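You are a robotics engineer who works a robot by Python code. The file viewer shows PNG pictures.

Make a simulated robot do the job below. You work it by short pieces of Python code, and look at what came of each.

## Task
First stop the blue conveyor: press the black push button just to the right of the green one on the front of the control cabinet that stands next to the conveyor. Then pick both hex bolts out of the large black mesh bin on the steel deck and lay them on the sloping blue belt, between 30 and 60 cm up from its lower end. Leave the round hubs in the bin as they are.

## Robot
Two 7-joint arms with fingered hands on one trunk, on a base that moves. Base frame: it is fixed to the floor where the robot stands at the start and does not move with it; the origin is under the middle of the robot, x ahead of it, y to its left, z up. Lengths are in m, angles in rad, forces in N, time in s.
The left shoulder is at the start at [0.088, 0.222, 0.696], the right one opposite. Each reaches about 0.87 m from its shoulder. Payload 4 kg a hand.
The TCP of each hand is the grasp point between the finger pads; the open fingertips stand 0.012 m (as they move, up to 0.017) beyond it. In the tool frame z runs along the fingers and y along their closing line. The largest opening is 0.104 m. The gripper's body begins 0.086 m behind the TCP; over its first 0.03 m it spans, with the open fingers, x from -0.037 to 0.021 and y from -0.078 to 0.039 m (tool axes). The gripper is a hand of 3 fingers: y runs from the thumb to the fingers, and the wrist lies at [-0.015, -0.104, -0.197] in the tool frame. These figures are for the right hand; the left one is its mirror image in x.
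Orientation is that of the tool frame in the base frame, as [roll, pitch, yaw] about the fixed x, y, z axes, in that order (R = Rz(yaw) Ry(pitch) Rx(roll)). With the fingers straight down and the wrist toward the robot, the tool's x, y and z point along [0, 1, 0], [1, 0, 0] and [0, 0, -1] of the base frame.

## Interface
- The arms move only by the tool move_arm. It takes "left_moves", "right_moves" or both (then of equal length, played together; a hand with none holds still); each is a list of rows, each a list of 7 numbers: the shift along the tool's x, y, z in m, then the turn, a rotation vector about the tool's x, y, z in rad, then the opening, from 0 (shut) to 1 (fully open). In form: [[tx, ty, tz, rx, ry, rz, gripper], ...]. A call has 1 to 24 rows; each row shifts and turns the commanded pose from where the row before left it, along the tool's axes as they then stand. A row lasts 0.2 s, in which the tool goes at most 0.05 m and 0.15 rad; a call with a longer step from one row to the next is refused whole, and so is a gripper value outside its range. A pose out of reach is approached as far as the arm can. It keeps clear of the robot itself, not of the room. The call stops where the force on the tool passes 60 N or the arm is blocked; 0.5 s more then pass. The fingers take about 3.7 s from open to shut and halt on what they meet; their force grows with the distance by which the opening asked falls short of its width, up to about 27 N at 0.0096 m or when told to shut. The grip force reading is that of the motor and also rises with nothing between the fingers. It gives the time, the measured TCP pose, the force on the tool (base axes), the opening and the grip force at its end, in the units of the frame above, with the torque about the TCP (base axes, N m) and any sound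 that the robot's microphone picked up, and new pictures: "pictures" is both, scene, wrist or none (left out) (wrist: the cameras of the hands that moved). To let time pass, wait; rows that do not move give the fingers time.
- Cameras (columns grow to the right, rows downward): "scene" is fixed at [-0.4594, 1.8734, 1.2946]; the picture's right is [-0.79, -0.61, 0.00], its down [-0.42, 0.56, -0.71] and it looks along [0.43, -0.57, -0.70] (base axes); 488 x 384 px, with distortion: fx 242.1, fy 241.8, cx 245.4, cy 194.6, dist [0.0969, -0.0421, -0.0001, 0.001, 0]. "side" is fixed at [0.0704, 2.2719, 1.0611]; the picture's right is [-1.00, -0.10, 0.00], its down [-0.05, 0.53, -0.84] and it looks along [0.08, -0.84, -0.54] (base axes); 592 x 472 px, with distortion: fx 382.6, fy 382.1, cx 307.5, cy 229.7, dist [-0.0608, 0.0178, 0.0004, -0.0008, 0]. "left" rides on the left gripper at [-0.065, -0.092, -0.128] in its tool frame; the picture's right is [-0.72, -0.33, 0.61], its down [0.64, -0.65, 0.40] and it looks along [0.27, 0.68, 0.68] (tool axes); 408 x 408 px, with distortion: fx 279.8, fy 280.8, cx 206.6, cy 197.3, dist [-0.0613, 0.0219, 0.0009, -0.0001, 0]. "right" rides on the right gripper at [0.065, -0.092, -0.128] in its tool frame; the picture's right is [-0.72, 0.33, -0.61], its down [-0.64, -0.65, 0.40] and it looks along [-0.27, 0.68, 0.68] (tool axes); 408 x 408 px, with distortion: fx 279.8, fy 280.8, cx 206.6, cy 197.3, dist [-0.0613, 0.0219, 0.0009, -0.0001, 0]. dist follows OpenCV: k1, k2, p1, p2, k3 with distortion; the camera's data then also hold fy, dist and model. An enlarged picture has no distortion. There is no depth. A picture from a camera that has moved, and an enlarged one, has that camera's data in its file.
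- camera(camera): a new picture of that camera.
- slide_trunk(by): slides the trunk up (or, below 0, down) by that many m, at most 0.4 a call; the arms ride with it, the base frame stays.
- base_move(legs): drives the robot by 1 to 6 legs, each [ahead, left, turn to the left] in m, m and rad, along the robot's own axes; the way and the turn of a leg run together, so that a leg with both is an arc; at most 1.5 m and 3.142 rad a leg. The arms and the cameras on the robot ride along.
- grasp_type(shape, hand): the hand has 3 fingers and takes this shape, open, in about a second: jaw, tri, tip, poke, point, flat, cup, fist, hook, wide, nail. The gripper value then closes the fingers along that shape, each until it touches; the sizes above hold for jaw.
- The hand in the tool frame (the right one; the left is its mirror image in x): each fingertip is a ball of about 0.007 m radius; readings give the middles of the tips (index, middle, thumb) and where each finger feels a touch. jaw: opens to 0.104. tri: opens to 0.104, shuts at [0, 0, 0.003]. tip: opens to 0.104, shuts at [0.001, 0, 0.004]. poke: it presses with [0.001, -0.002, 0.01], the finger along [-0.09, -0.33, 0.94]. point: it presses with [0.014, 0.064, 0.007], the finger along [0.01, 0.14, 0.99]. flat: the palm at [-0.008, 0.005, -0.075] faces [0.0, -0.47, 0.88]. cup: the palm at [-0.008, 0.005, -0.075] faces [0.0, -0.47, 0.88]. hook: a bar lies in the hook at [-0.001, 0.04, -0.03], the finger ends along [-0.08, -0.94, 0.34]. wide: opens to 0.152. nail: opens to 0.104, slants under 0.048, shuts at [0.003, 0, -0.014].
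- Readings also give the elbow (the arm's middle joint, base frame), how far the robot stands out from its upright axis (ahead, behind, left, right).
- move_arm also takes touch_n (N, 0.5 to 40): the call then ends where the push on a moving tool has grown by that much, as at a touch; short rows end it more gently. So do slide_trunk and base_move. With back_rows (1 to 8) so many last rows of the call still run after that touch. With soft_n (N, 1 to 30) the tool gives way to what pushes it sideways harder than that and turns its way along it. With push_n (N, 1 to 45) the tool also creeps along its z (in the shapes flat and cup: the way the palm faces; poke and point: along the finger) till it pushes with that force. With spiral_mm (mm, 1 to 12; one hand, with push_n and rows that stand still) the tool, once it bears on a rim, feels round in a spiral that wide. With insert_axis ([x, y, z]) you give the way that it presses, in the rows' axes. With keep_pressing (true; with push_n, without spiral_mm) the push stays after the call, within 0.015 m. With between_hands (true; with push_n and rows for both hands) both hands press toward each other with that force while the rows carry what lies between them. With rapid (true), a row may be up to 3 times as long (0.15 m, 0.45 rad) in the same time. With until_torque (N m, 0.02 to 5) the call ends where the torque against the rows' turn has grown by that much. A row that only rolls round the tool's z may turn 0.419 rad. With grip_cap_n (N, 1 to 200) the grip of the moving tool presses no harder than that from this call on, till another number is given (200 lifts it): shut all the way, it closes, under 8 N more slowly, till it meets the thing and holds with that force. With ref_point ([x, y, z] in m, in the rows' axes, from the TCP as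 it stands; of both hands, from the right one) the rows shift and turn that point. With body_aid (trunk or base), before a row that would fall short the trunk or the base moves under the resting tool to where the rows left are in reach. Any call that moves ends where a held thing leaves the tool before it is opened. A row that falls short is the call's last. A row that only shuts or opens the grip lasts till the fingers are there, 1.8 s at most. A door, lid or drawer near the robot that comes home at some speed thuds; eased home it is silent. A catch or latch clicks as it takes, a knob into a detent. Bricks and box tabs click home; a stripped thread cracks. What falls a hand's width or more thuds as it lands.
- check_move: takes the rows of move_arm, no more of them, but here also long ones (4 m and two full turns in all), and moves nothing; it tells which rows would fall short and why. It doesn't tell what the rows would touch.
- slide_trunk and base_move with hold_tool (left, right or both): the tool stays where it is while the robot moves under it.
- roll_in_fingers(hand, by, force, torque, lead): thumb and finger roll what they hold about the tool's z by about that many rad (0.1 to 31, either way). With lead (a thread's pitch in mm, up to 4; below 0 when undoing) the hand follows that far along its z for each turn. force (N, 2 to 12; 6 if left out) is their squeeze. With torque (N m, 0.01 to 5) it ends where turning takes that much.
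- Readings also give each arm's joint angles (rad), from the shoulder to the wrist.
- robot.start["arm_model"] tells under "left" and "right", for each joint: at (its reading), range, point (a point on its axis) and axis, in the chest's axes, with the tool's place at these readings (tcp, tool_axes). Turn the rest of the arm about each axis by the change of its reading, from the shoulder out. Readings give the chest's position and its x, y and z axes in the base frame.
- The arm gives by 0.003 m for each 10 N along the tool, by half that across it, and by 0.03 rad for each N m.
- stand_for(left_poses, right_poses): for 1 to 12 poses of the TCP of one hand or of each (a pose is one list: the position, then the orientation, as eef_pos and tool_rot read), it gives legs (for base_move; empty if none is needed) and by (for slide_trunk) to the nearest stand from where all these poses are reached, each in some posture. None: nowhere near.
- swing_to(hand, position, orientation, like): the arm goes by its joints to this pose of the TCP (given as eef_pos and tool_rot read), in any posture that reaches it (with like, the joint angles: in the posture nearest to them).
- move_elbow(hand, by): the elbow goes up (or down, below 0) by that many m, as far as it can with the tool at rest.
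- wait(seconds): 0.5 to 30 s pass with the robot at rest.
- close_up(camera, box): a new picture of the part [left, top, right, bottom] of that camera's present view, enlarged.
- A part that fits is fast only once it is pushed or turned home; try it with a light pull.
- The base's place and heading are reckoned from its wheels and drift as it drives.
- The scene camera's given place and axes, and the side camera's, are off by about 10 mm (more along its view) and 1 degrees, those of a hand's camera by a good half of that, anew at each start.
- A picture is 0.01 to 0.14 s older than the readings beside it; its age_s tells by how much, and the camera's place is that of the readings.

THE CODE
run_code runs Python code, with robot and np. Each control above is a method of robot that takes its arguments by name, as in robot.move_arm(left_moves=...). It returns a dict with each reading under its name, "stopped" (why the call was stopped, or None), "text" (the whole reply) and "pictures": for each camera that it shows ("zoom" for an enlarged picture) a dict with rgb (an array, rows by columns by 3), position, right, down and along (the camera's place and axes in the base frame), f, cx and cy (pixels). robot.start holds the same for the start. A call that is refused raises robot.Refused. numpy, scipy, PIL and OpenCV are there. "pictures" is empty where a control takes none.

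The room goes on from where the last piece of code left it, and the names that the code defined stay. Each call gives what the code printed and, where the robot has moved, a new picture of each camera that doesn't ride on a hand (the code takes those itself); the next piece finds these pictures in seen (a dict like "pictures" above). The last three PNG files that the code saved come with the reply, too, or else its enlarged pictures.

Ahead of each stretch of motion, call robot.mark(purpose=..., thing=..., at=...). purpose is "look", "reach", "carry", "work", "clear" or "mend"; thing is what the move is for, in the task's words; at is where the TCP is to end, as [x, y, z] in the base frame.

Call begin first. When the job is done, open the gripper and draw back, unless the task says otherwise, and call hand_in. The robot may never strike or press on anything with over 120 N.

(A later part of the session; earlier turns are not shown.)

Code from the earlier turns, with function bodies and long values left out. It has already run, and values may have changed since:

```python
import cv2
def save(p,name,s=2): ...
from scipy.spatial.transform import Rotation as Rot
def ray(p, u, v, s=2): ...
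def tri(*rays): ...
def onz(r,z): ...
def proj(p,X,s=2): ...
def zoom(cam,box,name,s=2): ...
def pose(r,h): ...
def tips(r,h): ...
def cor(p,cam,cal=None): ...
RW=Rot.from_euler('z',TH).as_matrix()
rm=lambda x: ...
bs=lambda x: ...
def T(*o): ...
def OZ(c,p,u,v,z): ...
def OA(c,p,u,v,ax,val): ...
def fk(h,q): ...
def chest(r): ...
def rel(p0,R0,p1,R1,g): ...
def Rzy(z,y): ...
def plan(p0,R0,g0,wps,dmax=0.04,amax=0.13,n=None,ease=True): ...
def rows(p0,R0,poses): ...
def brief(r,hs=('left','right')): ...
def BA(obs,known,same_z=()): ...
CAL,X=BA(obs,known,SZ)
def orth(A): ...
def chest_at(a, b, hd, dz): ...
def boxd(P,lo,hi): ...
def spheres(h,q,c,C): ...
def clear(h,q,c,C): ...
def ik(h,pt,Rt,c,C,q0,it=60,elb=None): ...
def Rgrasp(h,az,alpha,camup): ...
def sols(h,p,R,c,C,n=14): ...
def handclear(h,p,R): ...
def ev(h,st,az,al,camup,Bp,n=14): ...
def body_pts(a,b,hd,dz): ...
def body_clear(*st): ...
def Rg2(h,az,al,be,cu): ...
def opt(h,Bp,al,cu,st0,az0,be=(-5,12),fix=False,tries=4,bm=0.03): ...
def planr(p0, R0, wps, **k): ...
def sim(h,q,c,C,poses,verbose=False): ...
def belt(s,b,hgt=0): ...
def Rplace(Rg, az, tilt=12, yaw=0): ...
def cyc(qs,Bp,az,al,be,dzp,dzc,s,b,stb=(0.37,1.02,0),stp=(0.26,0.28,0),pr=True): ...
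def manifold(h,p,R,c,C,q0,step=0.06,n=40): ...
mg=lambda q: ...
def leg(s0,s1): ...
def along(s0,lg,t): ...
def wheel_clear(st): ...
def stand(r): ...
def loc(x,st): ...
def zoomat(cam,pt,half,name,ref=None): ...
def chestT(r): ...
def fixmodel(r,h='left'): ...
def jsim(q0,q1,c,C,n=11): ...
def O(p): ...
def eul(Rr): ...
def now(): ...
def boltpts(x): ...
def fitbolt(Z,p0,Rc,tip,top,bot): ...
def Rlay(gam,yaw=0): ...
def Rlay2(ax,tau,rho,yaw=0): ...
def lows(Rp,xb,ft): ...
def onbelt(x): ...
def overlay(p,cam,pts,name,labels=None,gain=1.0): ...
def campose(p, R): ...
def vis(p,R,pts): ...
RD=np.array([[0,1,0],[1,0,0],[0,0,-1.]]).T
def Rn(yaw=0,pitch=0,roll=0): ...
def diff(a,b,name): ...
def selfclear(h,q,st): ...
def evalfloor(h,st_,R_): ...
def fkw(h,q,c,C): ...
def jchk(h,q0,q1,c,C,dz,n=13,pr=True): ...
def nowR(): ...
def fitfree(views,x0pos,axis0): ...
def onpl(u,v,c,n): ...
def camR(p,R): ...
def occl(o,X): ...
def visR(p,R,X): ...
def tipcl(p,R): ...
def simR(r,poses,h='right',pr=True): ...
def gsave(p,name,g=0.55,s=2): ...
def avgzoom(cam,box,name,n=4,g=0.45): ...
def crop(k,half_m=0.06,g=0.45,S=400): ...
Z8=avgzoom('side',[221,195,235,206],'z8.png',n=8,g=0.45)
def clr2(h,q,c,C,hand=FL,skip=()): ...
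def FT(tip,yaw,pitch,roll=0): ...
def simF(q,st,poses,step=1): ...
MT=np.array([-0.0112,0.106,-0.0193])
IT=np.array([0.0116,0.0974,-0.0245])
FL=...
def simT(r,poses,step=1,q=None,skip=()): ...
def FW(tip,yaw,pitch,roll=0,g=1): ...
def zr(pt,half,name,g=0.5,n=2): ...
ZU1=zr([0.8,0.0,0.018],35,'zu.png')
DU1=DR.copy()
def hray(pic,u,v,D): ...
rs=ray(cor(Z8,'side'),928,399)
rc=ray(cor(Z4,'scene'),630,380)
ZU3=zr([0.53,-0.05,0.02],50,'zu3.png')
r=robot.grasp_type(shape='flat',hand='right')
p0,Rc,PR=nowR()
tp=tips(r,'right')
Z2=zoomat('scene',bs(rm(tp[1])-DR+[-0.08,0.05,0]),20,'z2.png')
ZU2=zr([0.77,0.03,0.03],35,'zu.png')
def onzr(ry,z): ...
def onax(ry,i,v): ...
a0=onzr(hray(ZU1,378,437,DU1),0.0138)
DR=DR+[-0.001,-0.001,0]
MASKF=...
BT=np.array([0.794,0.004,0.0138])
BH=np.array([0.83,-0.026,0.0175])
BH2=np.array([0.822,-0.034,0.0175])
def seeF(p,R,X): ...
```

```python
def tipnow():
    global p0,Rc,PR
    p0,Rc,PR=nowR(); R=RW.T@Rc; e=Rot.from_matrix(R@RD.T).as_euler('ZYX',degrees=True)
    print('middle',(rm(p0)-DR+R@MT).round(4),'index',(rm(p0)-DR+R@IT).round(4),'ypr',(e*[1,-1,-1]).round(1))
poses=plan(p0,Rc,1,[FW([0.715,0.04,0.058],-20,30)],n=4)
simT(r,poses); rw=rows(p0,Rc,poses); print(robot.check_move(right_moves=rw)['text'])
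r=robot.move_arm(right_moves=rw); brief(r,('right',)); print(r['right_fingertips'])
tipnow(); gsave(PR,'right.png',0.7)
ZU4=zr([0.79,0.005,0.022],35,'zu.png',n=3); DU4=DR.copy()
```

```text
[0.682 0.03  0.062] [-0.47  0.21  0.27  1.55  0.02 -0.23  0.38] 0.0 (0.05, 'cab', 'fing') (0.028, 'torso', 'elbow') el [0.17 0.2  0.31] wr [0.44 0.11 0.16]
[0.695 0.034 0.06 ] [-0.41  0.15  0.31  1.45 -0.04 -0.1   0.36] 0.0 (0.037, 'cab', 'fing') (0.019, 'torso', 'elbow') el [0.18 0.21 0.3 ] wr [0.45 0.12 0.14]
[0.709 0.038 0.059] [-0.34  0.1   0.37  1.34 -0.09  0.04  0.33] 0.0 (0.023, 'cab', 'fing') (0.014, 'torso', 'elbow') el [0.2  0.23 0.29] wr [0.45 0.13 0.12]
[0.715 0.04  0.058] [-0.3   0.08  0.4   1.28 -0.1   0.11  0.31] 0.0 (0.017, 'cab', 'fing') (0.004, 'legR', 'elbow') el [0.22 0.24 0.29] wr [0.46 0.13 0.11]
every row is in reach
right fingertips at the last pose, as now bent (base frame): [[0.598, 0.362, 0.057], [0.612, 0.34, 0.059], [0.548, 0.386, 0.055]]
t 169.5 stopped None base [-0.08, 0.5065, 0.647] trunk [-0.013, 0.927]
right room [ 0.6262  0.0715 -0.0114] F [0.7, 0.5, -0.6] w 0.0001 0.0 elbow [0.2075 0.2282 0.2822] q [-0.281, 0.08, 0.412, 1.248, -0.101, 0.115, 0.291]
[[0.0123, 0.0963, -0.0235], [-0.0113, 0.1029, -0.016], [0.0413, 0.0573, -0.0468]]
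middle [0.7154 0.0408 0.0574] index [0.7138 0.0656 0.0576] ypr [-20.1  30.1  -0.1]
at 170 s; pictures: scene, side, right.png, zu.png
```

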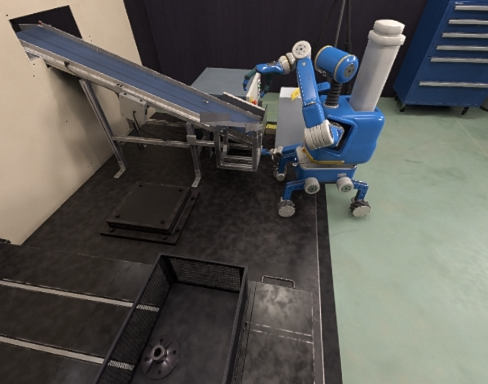

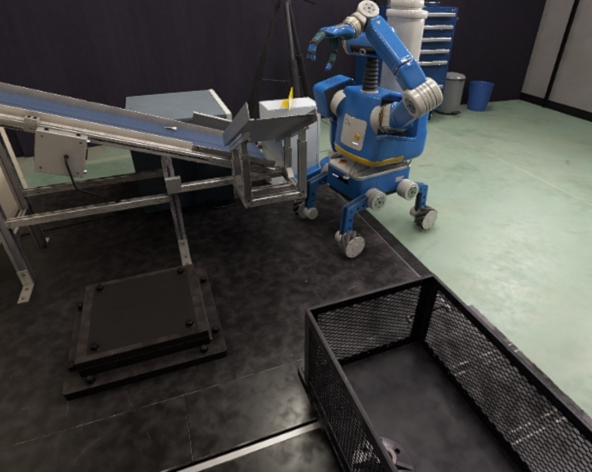

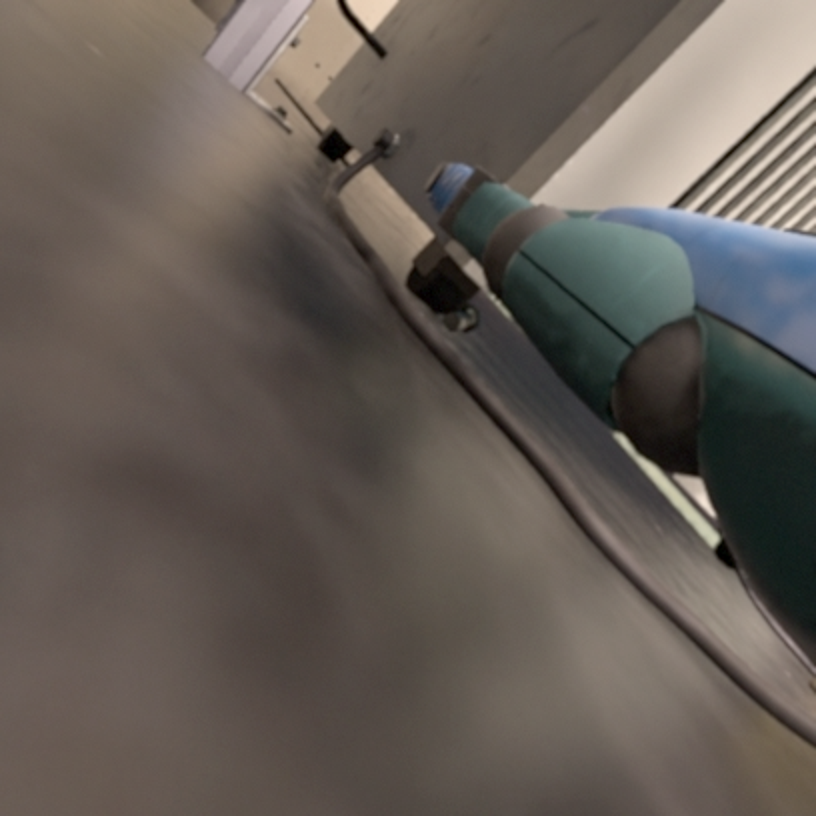

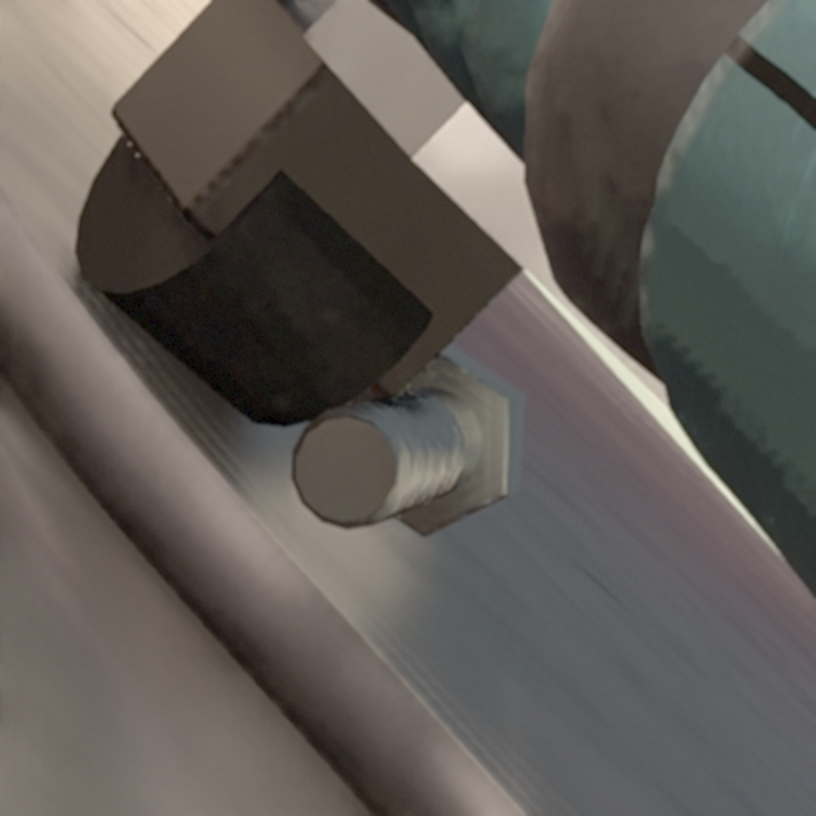

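```python
def tr(*R_): x,e=tri(*R_); return rm(x).round(4),e
H4=lambda u,v: hray(ZU4,u,v,DU4)
print('corner',tr(rs,H4(413,160)),onzr(H4(413,160),0.0414))
print('corner2',tr(ray(cor(Z8,'side'),803,417),H4(305,35)))
print('bolt tip',tr(ray(cor(Z8,'side'),620,455),H4(343,471)),tr(hray(ZU1,378,437,DU1),H4(343,471)),tr(hray(ZU2,452,568,DR),H4(343,471)))
print('tip dia',np.linalg.norm(onax(H4(343,416),0,0.794)-onax(H4(343,471),0,0.794)), 110/2/ZU4['f']*((O(BT)-ZU4['position'])@ZU4['along']))
bt_=onax(H4(343,471),0,0.794); print('tip',bt_)
o,d=H4(428,441)
for Lb in (0.040,0.0415):
    ts=np.linspace(0.3,0.45,1500); X_=np.array([rm(o+t*d) for t in ts]); dd=np.abs(np.linalg.norm(X_-bt_,axis=1)-Lb)+(X_[:,0]<0.8); bh_=X_[dd.argmin()]; print('head',bh_,np.degrees(np.arctan2(*(bh_-bt_)[1::-1])))
print('head low corner',onax(H4(425,535),0,bh_[0]-0.003))
for nm,(u,v) in dict(forkFL_low=(190,213),forkFR_low=(392,397),forkFR_top=(522,270),wheelL=(213,237),wheelR=(378,388),innerTopL=(281,172),innerTopR=(432,317)).items(): print(nm,onax(H4(u,v),0,0.8045).round(4))
print('fork rear',onax(H4(113,113),1,onax(H4(190,213),0,0.8045)[1]))
print('wheel bottom',onax(H4(85,280),0,0.819),onax(H4(250,420),0,0.815))
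```

```text
corner (array([0.7413, 0.0552, 0.0414]), [0.0003, 0.0003]) [0.7317 0.0612 0.0414]
corner2 (array([0.7659, 0.0555, 0.0419]), [0.0006, 0.0006])
bolt tip (array([0.7943, 0.0035, 0.0134]), [0.0002, 0.0002]) (array([0.7943, 0.0039, 0.0135]), [0.0003, 0.0003]) (array([0.7955, 0.0031, 0.0132]), [0.0002, 0.0002])
tip dia 0.006136217448912966 0.010968958678736835
tip [0.794  0.0039 0.0133]
head [ 0.8242 -0.0219  0.018 ] -40.540559089545525
head [ 0.8255 -0.0229  0.0179] -40.32693790944036
head low corner [ 0.8225 -0.0296  0.0102]
forkFL_low [0.8045 0.0305 0.0209]
forkFR_low [ 0.8045 -0.0011  0.0209]
forkFR_top [ 0.8045 -0.0014  0.0389]
wheelL [0.8045 0.0269 0.0207]
wheelR [0.8045 0.0009 0.0206]
innerTopL [0.8045 0.0264 0.0296]
innerTopR [0.8045 0.0023 0.0294]
fork rear [0.8304 0.0305 0.0206]
wheel bottom [0.819  0.0258 0.0074] [0.815  0.0024 0.0082]
at 170 s; pictures: none, as the robot has not moved
```

```python
def updf():
    global MT,IT,TT
    IT,MT,TT=[np.array(x) for x in r['right_fingertips']]; FL[0,:3]=MT; FL[1,:3]=IT; FL[2,:3]=TT
def rep():
    print('t',r['t'],'stopped',r['stopped'],'F room',rm(r['right_force']).round(1),'M',rm(r['right_moment']).round(2),'tips',r['right_fingertips'],'touch',r.get('right_touch'),'q',r['right_joint angles'],'elbow',(rm(r['right_elbow'])-DR).round(3),'trunk',r['trunk travel left (down, up)'])
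    print([l for l in r['text'].split('\n') if not re.match(r'^(t:|left_|right_|trunk|robot x|stands|chest|right joints|left joints)',l)])
import re
updf()
robot.mark(purpose='mend',thing='hex bolt under the control cabinet',at=[float(x) for x in FW([0.794,0.019,0.0165],-20,29.5,1)[0]])
poses=plan(p0,Rc,1,[FW([0.722,0.044,0.032],-20,29.5,1),FW([0.745,0.037,0.022],-20,29.5,1)],n=5)
simT(r,poses); rw=rows(p0,Rc,poses); print(robot.check_move(right_moves=rw)['text'])
r=robot.move_arm(right_moves=rw,touch_n=4); rep(); updf(); tipnow()
Z1=avgzoom('side',[221,190,251,214],'z1.png',n=2,g=0.5); gsave(PR,'right.png',0.7)
```

```text
[0.716 0.043 0.046] [-0.28  0.07  0.41  1.24 -0.1   0.13  0.29] 0.0 (0.016, 'cab', 'fing') (-0.004, 'legR', 'elbow') el [0.22 0.24 0.29] wr [0.46 0.13 0.1 ]
[0.72  0.044 0.034] [-0.24  0.06  0.44  1.18 -0.11  0.16  0.27] 0.0 (0.014, 'cab', 'fing') (-0.015, 'legR', 'elbow') el [0.23 0.24 0.28] wr [0.47 0.14 0.09]
[0.727 0.043 0.028] [-0.21  0.07  0.45  1.12 -0.12  0.18  0.26] 0.0 (0.013, 'cab', 'fing') (-0.021, 'legR', 'elbow') el [0.25 0.24 0.28] wr [0.47 0.13 0.08]
[0.738 0.04  0.023] [-0.17  0.09  0.47  1.06 -0.12  0.19  0.25] 0.0 (0.011, 'cab', 'fing') (-0.02, 'legR', 'elbow') el [0.26 0.24 0.28] wr [0.48 0.13 0.08]
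[0.745 0.037 0.022] [-0.14  0.1   0.47  1.03 -0.12  0.2   0.25] 0.0001 (0.011, 'cab', 'fing') (-0.017, 'legR', 'elbow') el [0.27 0.24 0.28] wr [0.49 0.13 0.08]
every row is in reach
right fingertips at the last pose, as now bent (base frame): [[0.627, 0.372, 0.025], [0.639, 0.35, 0.022], [0.579, 0.396, 0.026]]
t 171.9 stopped None F room [-0.5  0.  -0.3] M [-0.02 -0.01 -0.01] tips [[0.0123, 0.0963, -0.0235], [-0.0113, 0.1029, -0.016], [0.0399, 0.0562, -0.046]] touch None q [-0.131, 0.11, 0.469, 1.004, -0.113, 0.208, 0.248] elbow [0.276 0.232 0.284] trunk [-0.013, 0.927]
[]
middle [0.7452 0.0341 0.0238] index [0.7445 0.0596 0.0267] ypr [-19.7  29.7   1. ]
at 172 s; pictures: scene, side, z1.png, right.png
```

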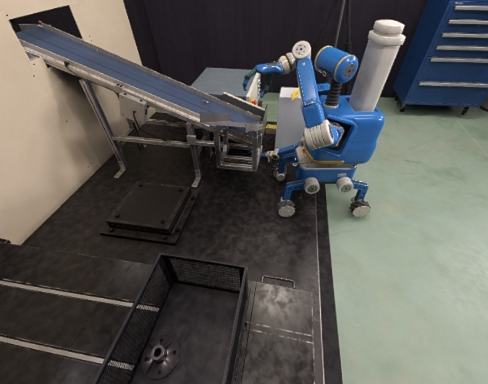

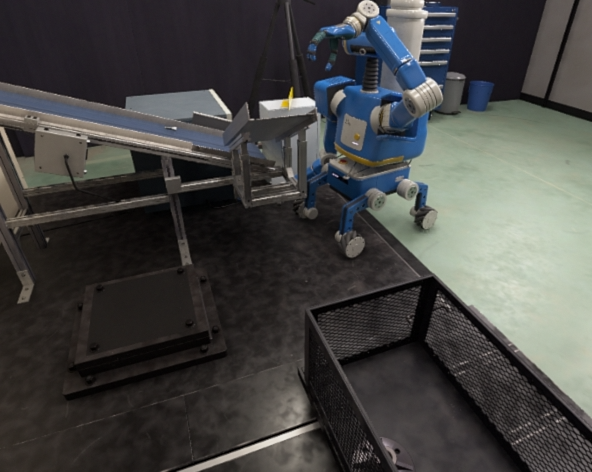

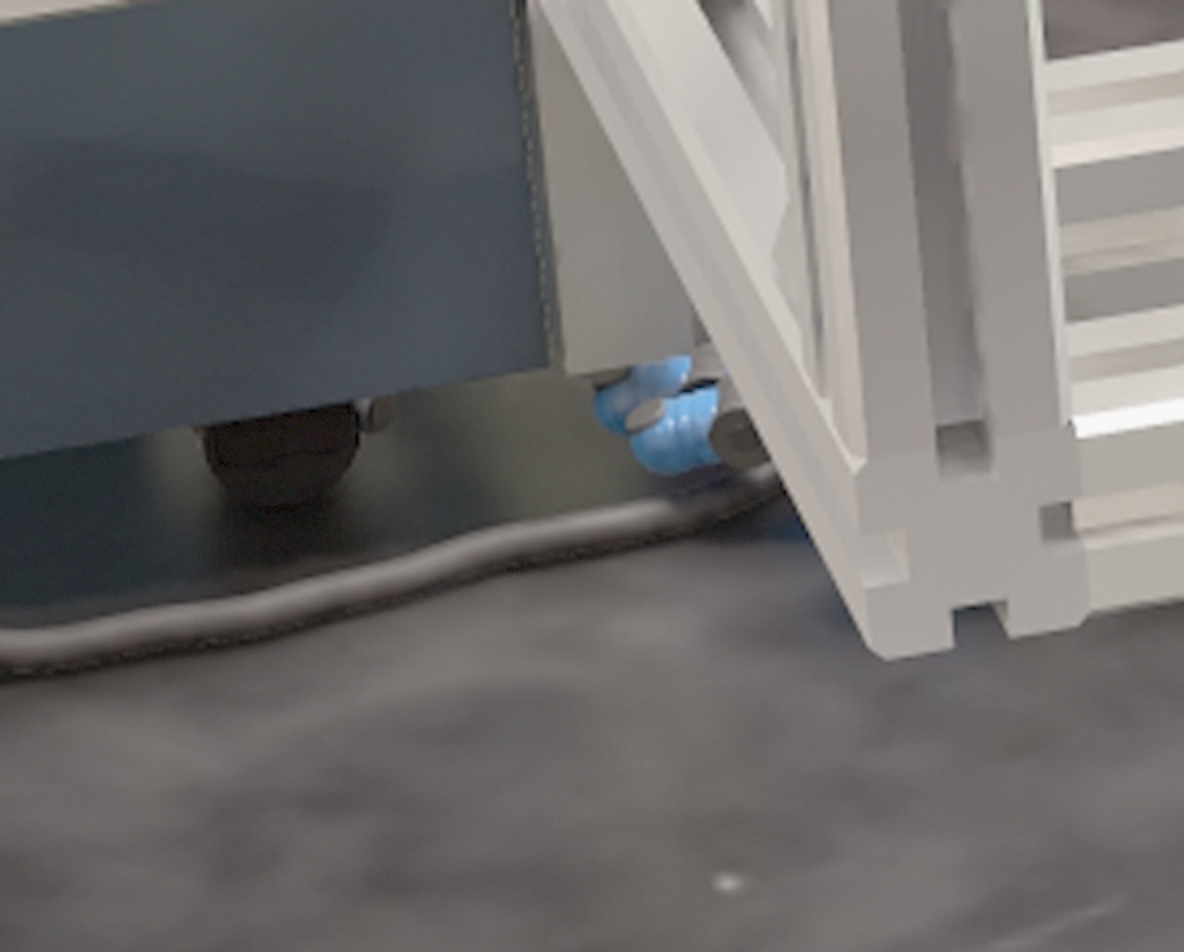

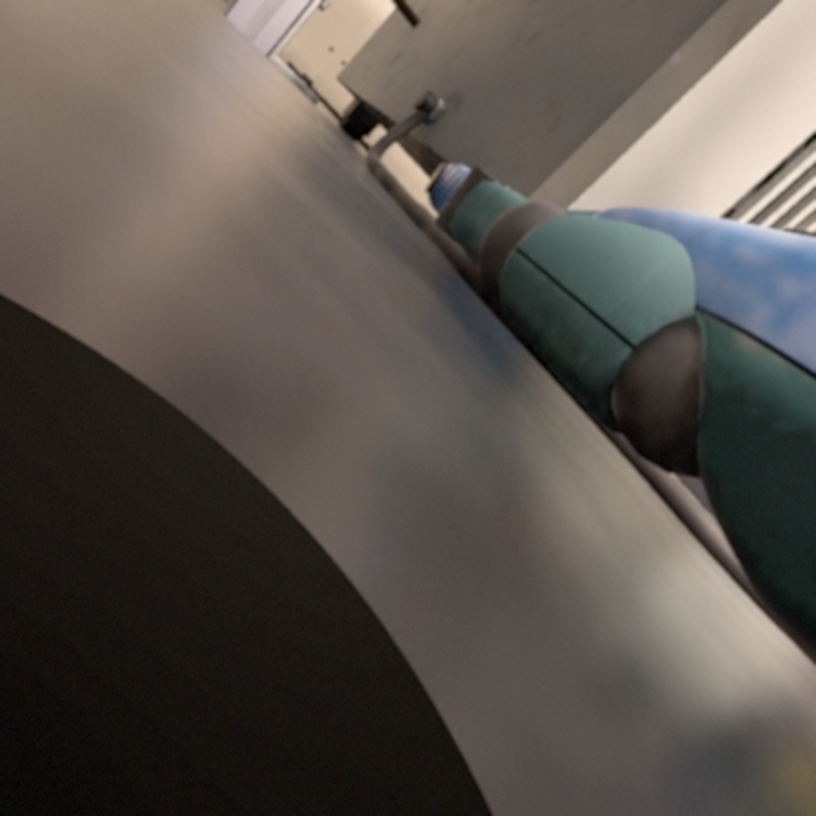

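```python
def sp(Z,X): return proj(cor(Z,'side'),bs(X))[0].round()
def tipsT(): R=RW.T@Rc; p=rm(p0)-DR; return p+R@IT,p+R@MT,p+R@TT
it,mt,tt=tipsT(); print(sp(Z1,it),sp(Z1,mt),sp(Z1,[0.7413,0.0552,0.0414]),sp(Z1,[0.7943,0.0037,0.0133]), 'px/mm',np.linalg.norm(sp(Z1,it+[0.01,0,0])-sp(Z1,it))/10)
Z2=avgzoom('scene',[240,141,266,161],'z2.png',n=2,g=0.5); print([proj(cor(Z2,'scene'),bs(x))[0].round() for x in (it,mt,tt,[0.7413,0.0552,0.0414])])
Z9=avgzoom('scene',[256,138,290,165],'z9.png',n=2,g=0.6)
print(rm(PR['position'])-DR)
```

```text
[688. 436.] [657. 393.] [692. 357.] [385. 413.] px/mm 5.1788029504896205
[array([357., 432.]), array([371., 389.]), array([452., 532.]), array([371., 379.])]
[0.5606 0.1834 0.0239]
at 172 s; pictures: z2.png, z9.png
```

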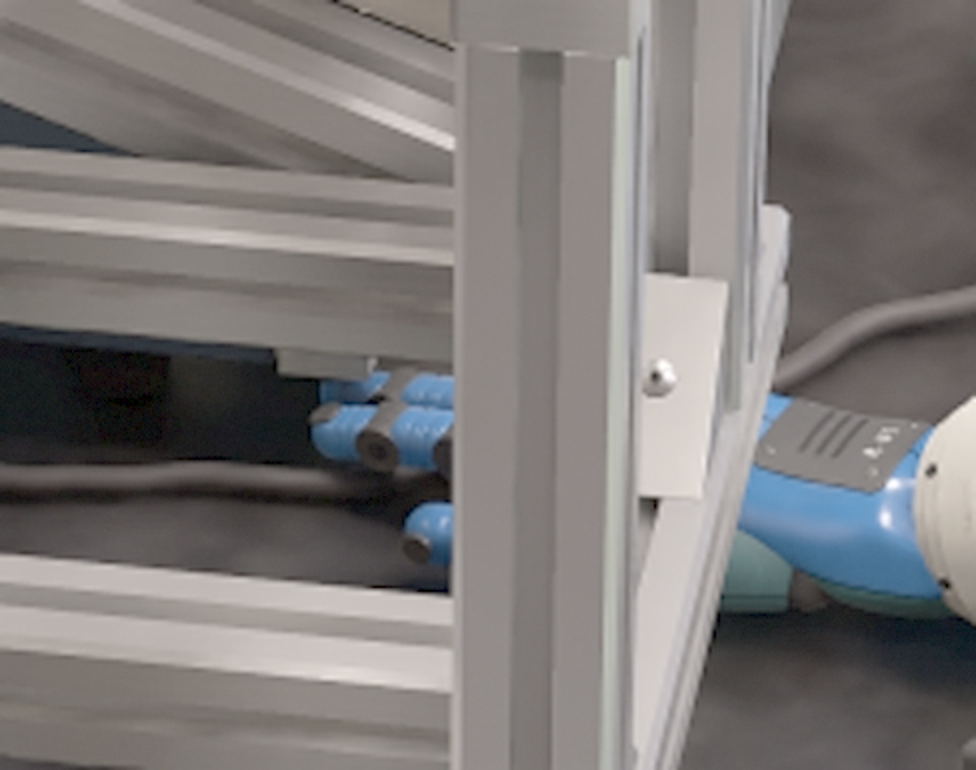

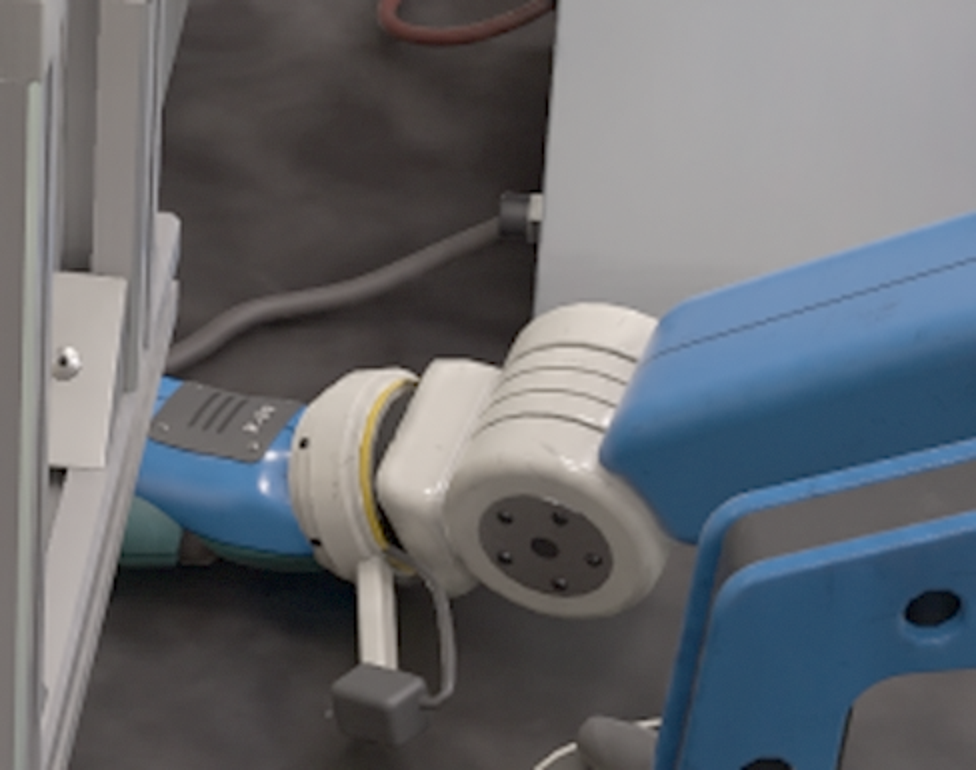

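```python
from scipy.optimize import least_squares
def rres(ry,X): o,d=rm(ry[0]),rm(ry[1]); d=d/np.linalg.norm(d); return np.cross(X-o,d)
def sh(ry,s): return ry[0]+bs(s),ry[1]
def f_(x):
    s,co,b=x[:3],x[3:6],x[6:9]
    return np.r_[rres(ray(cor(Z1,'side'),666,437),it+s),rres(ray(cor(Z1,'side'),632,397),mt+s),rres(ray(cor(Z2,'scene'),337,433),it+s),rres(ray(cor(Z2,'scene'),435,534),tt+s),
      rres(rs,co),rres(rc,co),rres(sh(H4(413,160),s),co),rres(ray(cor(Z8,'side'),620,455),b),rres(sh(H4(343,471),s),b),0.5*s[2]]
so=least_squares(f_,np.r_[0,0,0,0.7413,0.0552,0.0414,0.7943,0.0037,0.0133]); print(so.x.round(4),np.abs(so.fun).max())
```

```text
[0.0048 0.0018 0.0011 0.7419 0.059  0.0431 0.795  0.0079 0.0153] 0.0008709214543920485
at 172 s; pictures: none, as the robot has not moved
```

```python
DR=DR-np.array([0.0042,-0.0022,0]); tipnow()
poses=plan(p0,Rc,1,[FW([0.760,0.029,0.0178],-20,30,1),FW([0.792,0.021,0.0172],-20,30,1)],n=8,ease=False)
simT(r,poses,step=3); rw=rows(p0,Rc,poses); print(robot.check_move(right_moves=rw)['text'])
r=robot.move_arm(right_moves=rw,touch_n=3); rep(); updf(); tipnow()
def look2():
    global Z1,Z2
    Z1=avgzoom('side',[217,190,247,214],'z1.png',n=2,g=0.5); Z2=avgzoom('scene',[236,141,262,161],'z2.png',n=2,g=0.5)
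    X=tipsT(); print('pred side',[sp(Z1,x) for x in X],'scene',[proj(cor(Z2,'scene'),bs(x))[0].round() for x in X])
look2()
```

```text
middle [0.7494 0.0319 0.0238] index [0.7487 0.0574 0.0267] ypr [-19.7  29.7   1. ]
[0.754 0.031 0.02 ] [-0.12  0.12  0.47  0.99 -0.11  0.22  0.25] 0.0001 (0.013, 'cab', 'fing') (-0.011, 'legR', 'elbow') el [0.28 0.23 0.28] wr [0.5  0.12 0.07]
[0.769 0.027 0.017] [-0.07  0.14  0.49  0.91 -0.11  0.24  0.24] 0.0001 (0.008, 'cab', 'fing') (-0.004, 'legR', 'elbow') el [0.3  0.23 0.28] wr [0.51 0.12 0.07]
[0.786 0.023 0.017] [-0.01  0.16  0.5   0.84 -0.11  0.25  0.24] 0.0001 (0.001, 'cab', 'fing') (0.004, 'legR', 'elbow') el [0.32 0.22 0.29] wr [0.53 0.11 0.07]
[0.792 0.021 0.017] [ 0.01  0.17  0.5   0.82 -0.11  0.26  0.24] 0.0001 (0.001, 'cab', 'fing') (0.007, 'legR', 'elbow') el [0.33 0.22 0.29] wr [0.54 0.11 0.07]
every row is in reach
right fingertips at the last pose, as now bent (base frame): [[0.67, 0.381, 0.018], [0.682, 0.359, 0.015], [0.621, 0.404, 0.018]]
t 172.8 stopped stopped in row 2 (right hand): the arm was blocked (arm near the robot's body); the commanded pose is now the measured one F room [ 0.1 -0.  -0.4] M [-0.01 -0.02 -0.02] tips [[0.0123, 0.0963, -0.0235], [-0.0113, 0.1029, -0.016], [0.0399, 0.0562, -0.046]] touch None q [-0.122, 0.11, 0.473, 0.993, -0.113, 0.209, 0.243] elbow [0.28  0.232 0.279] trunk [-0.013, 0.927]
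['stops so far: 1', "stopped in row 2 (right hand): the arm was blocked (arm near the robot's body); the commanded pose is now the measured one"]
middle [0.7526 0.036  0.0241] index [0.7519 0.0615 0.0271] ypr [-19.7  29.7   1. ]
pred side [array([771., 446.]), array([741., 402.]), array([990., 516.])] scene [array([461., 432.]), array([475., 389.]), array([555., 532.])]
at 173 s; pictures: scene, side, z1.png, z2.png
```

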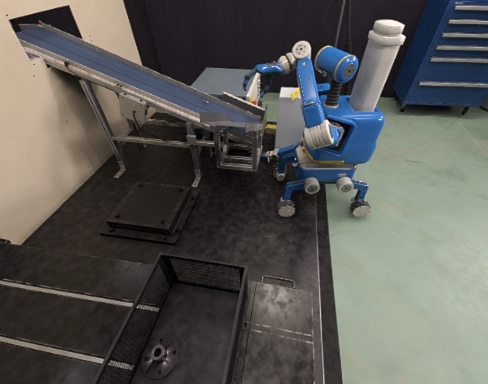

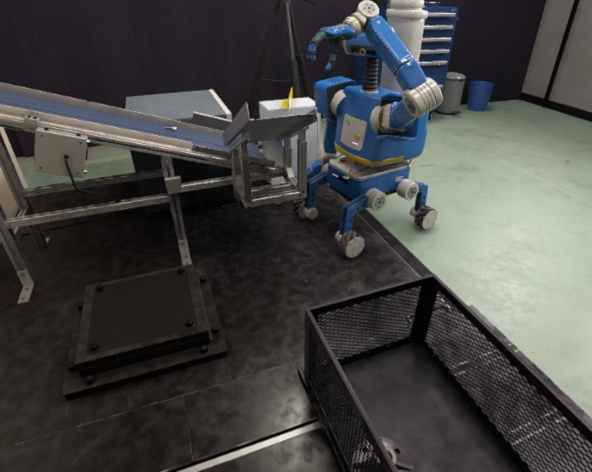

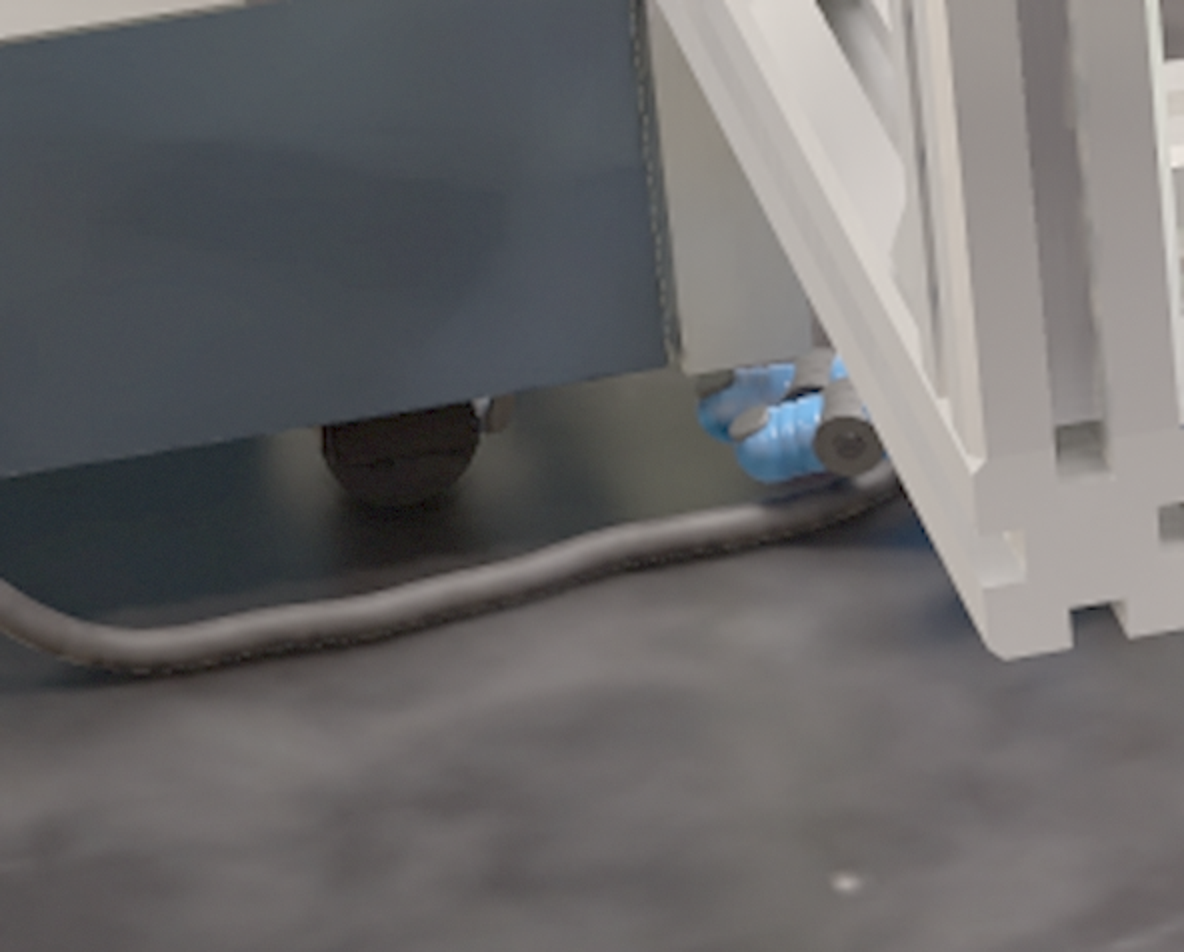

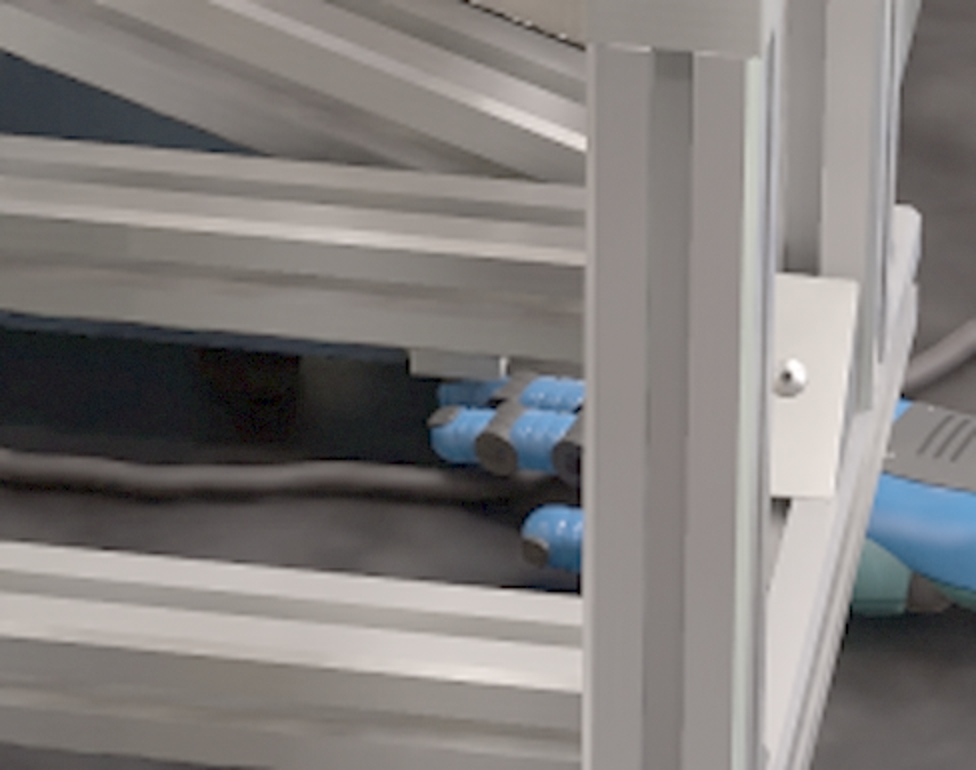

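```python
c,C=chestT(r); q=np.array(r['right_joint angles']); p,R=fkw('right',q,c,C)
for qq in manifold('right',p,R,c,C,q,step=0.1,n=10)[9:]:
    cl,pts=clr2('right',qq,c,C,FL,skip=('fing','knuck','palm')); print(qq.round(2),pts[3].round(3),selfclear('right',qq,(0,0,0,-0.09)),cl)
r=robot.move_elbow(hand='right',by=0.025); rep(); tipnow()
```

```text
[-0.11  0.09  0.52  0.99 -0.27  0.21  0.36] [0.282 0.238 0.282] (-0.018, 'legR', 'elbow') (0.089, 'box', 'wrist')
[-0.12  0.11  0.47  0.99 -0.11  0.21  0.24] [0.28  0.232 0.283] (-0.014, 'legR', 'elbow') (0.089, 'box', 'wrist')
[-0.13  0.13  0.43  0.99  0.04  0.21  0.13] [0.279 0.226 0.284] (-0.009, 'legR', 'elbow') (0.088, 'box', 'wrist')
[-0.14  0.15  0.38  0.99  0.2   0.21  0.01] [0.277 0.22  0.285] (-0.003, 'legR', 'elbow') (0.089, 'box', 'wrist')
[-0.15  0.18  0.33  0.99  0.35  0.22 -0.1 ] [0.276 0.214 0.286] (0.003, 'legR', 'elbow') (0.089, 'box', 'wrist')
[-0.16  0.2   0.28  0.99  0.51  0.23 -0.21] [0.275 0.207 0.288] (0.009, 'legR', 'elbow') (0.09, 'box', 'wrist')
[-0.16  0.23  0.23  0.99  0.67  0.25 -0.31] [0.274 0.199 0.29 ] (0.017, 'legR', 'elbow') (0.091, 'box', 'wrist')
[-0.17  0.26  0.17  0.99  0.83  0.27 -0.41] [0.274 0.191 0.292] (0.025, 'legR', 'elbow') (0.092, 'box', 'wrist')
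[-0.17  0.3   0.09  0.99  0.98  0.3  -0.5 ] [0.274 0.181 0.296] (0.036, 'legR', 'elbow') (0.093, 'box', 'wrist')
[-0.18  0.35  0.01  0.99  1.13  0.34 -0.57] [0.276 0.169 0.3  ] (0.048, 'legR', 'elbow') (0.094, 'box', 'wrist')
[-0.17  0.4  -0.09  0.99  1.28  0.39 -0.62] [0.279 0.157 0.305] (0.062, 'legR', 'elbow') (0.095, 'box', 'wrist')
[-0.17  0.46 -0.2   0.99  1.42  0.45 -0.65] [0.284 0.143 0.311] (0.077, 'legR', 'elbow') (0.091, 'box', 'elbow')
t 174.8 stopped None F room [-0.4 -0.4  0. ] M [ 0.01 -0.    0.01] tips [[0.0123, 0.0963, -0.0235], [-0.0109, 0.1046, -0.016], [0.0399, 0.0562, -0.046]] touch None q [-0.173, 0.4, -0.089, 0.984, 1.272, 0.391, -0.616] elbow [0.28  0.157 0.301] trunk [-0.013, 0.927]
['stops so far: 1']
middle [0.7525 0.0359 0.0239] index [0.7518 0.0613 0.0268] ypr [-19.7  29.6   1. ]
at 175 s; pictures: scene, side
```

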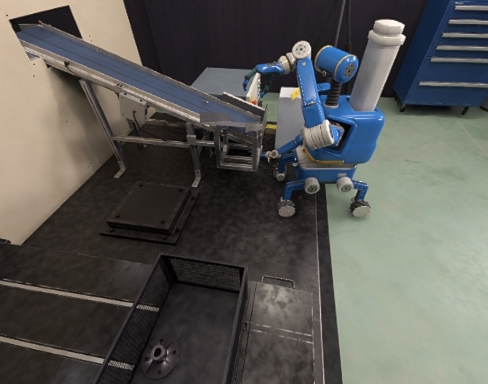

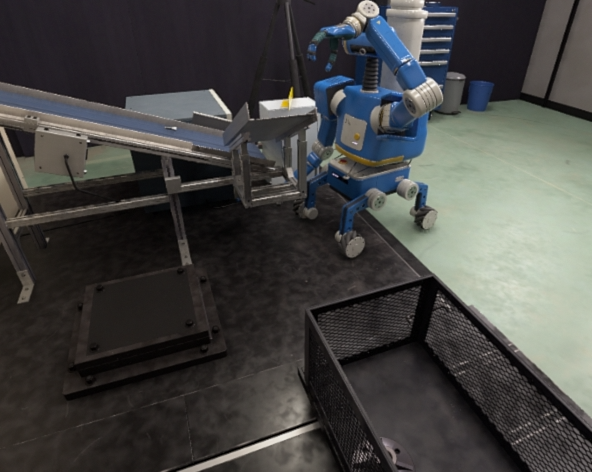

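```python
updf(); tipnow()
poses=plan(p0,Rc,1,[FW([0.760,0.031,0.0182],-20,30,1),FW([0.790,0.022,0.0172],-20,30,1)],n=8,ease=False)
simT(r,poses,step=3); rw=rows(p0,Rc,poses)
r=robot.move_arm(right_moves=rw,touch_n=3); rep(); updf(); tipnow(); look2()
```

```text
middle [0.754  0.0357 0.0247] index [0.7518 0.0613 0.0268] ypr [-19.7  29.6   1. ]
[0.757 0.033 0.021] [-0.17  0.41 -0.1   0.98  1.27  0.4  -0.59] 0.0001 (0.013, 'cab', 'fing') (0.062, 'legR', 'elbow') el [0.28 0.16 0.31] wr [0.5  0.12 0.07]
[0.768 0.027 0.018] [-0.12  0.42 -0.12  0.91  1.25  0.42 -0.54] 0.0001 (0.01, 'cab', 'fing') (0.065, 'legR', 'elbow') el [0.3  0.15 0.31] wr [0.51 0.12 0.07]
[0.784 0.023 0.017] [-0.06  0.44 -0.14  0.84  1.24  0.42 -0.5 ] 0.0002 (0.002, 'cab', 'fing') (0.069, 'legR', 'elbow') el [0.32 0.15 0.31] wr [0.53 0.12 0.07]
[0.79  0.022 0.017] [-0.04  0.44 -0.15  0.82  1.23  0.42 -0.48] 0.0002 (0.002, 'cab', 'fing') (0.07, 'legR', 'elbow') el [0.32 0.15 0.31] wr [0.53 0.11 0.07]
t 177.6 stopped stopped in row 8 (right hand): the force on the tool changed by as much as was asked; the commanded pose now lies on the row's line, as far along as the tool got F room [-1.2 -0.2  1.7] M [0.1  0.04 0.06] tips [[0.0116, 0.0958, -0.0251], [-0.0103, 0.1029, -0.0162], [0.0394, 0.0571, -0.0465]] touch [None, None, [0.0254, 0.0011, -0.0663]] q [-0.017, 0.449, -0.171, 0.766, 1.21, 0.415, -0.443] elbow [0.332 0.15  0.306] trunk [-0.013, 0.927]
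['stops so far: 1', "stopped in row 8 (right hand): the force on the tool changed by as much as was asked; the commanded pose now lies on the row's line, as far along as the tool got"]
middle [0.7899 0.0202 0.0156] index [0.7876 0.0445 0.0196] ypr [-19.8  29.5   0.9]
pred side [array([575., 471.]), array([541., 436.]), array([782., 543.])] scene [array([346., 408.]), array([354., 371.]), array([432., 506.])]
at 178 s; pictures: scene, side, z1.png, z2.png
```

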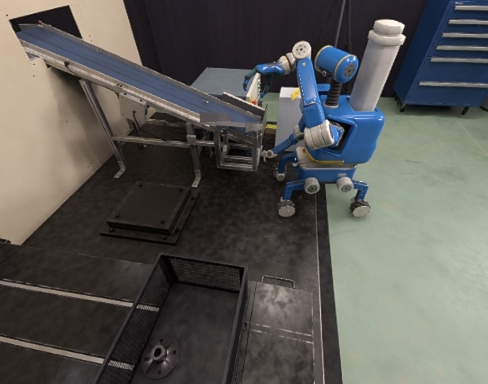

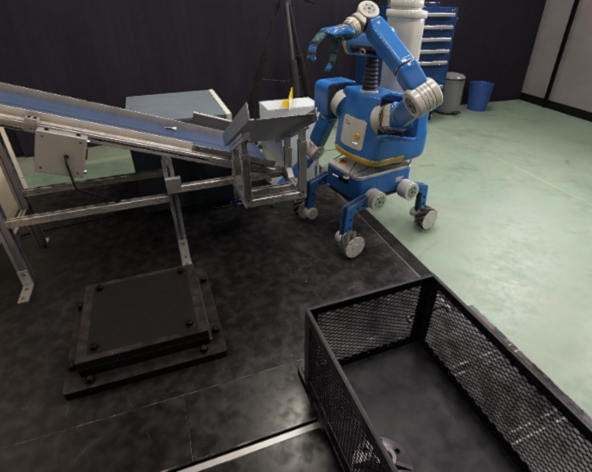

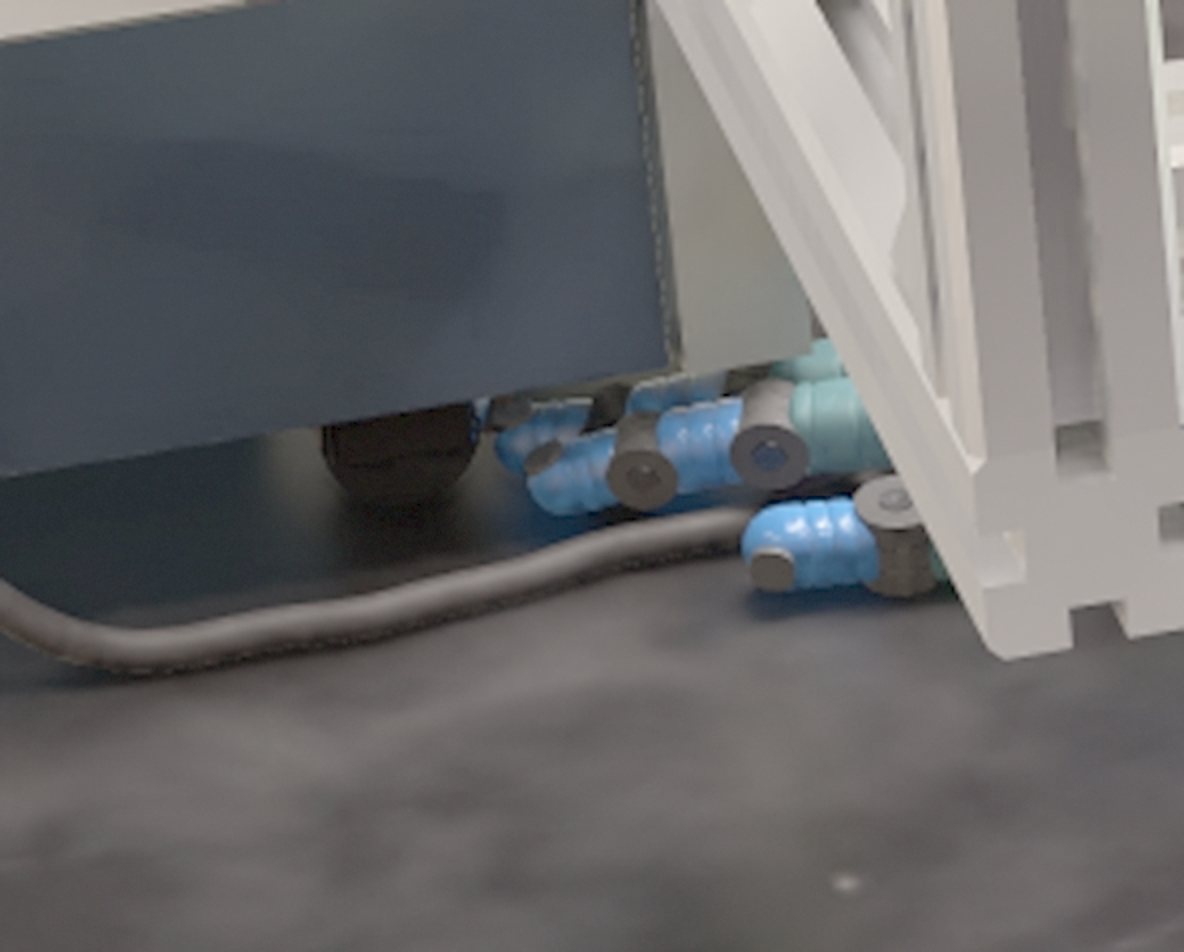

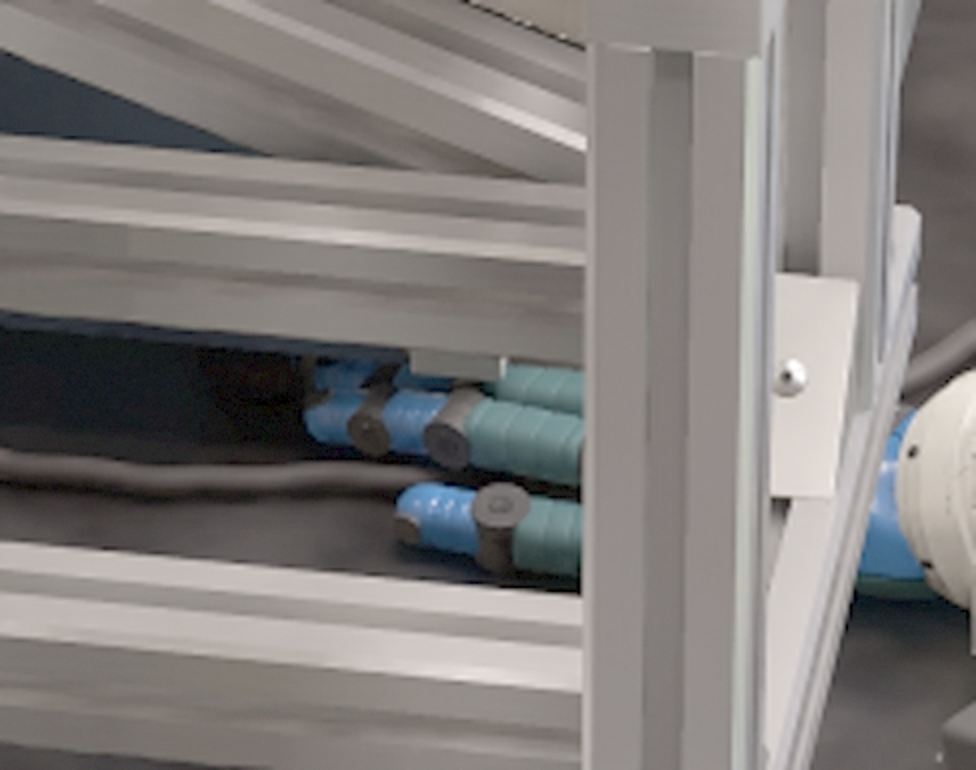

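```python
DR=DR-np.array([0.0015,0.001,0]); tipnow()
print('grey box corner',onzr(hray(ZU3,390,660,DR),0.009))
zf=0.0172
pts_=[(0.7935,0.0195),(0.7955,0.0170),(0.7957,0.0148),(0.7936,0.0124),(0.7916,0.0096),(0.7898,0.0066),(0.7884,0.0035),(0.7874,0.0005),(0.7868,-0.0025)]
poses=[FW([a,b,zf],-20,29.5,1.2) for a,b in pts_]
r=robot.move_arm(right_moves=rows(p0,Rc,poses),touch_n=4); rep(); updf(); tipnow(); look2()
```

```text
middle [0.7914 0.0212 0.0156] index [0.7891 0.0455 0.0196] ypr [-19.8  29.5   0.9]
grey box corner [ 0.5216 -0.0532  0.009 ]
t 178.8 stopped stopped in row 4 (right hand): the force on the tool changed by as much as was asked; the commanded pose now lies on the row's line, as far along as the tool got F room [-2.4  0.2 -1.5] M [ 0.06  0.05 -0.05] tips [[0.0116, 0.0958, -0.0251], [-0.0103, 0.1029, -0.0162], [0.041, 0.057, -0.0472]] touch [None, [-0.0075, 0.1113, -0.0159], None] q [-0.005, 0.447, -0.169, 0.747, 1.204, 0.428, -0.44] elbow [0.34  0.158 0.309] trunk [-0.013, 0.927]
['stops so far: 1', "stopped in row 4 (right hand): the force on the tool changed by as much as was asked; the commanded pose now lies on the row's line, as far along as the tool got"]
middle [0.7951 0.0201 0.0176] index [0.7929 0.0444 0.0214] ypr [-20.1  30.    1.1]
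pred side [array([547., 467.]), array([513., 431.]), array([754., 543.])] scene [array([327., 401.]), array([336., 363.]), array([410., 502.])]
at 179 s; pictures: scene, side, z1.png, z2.png
```

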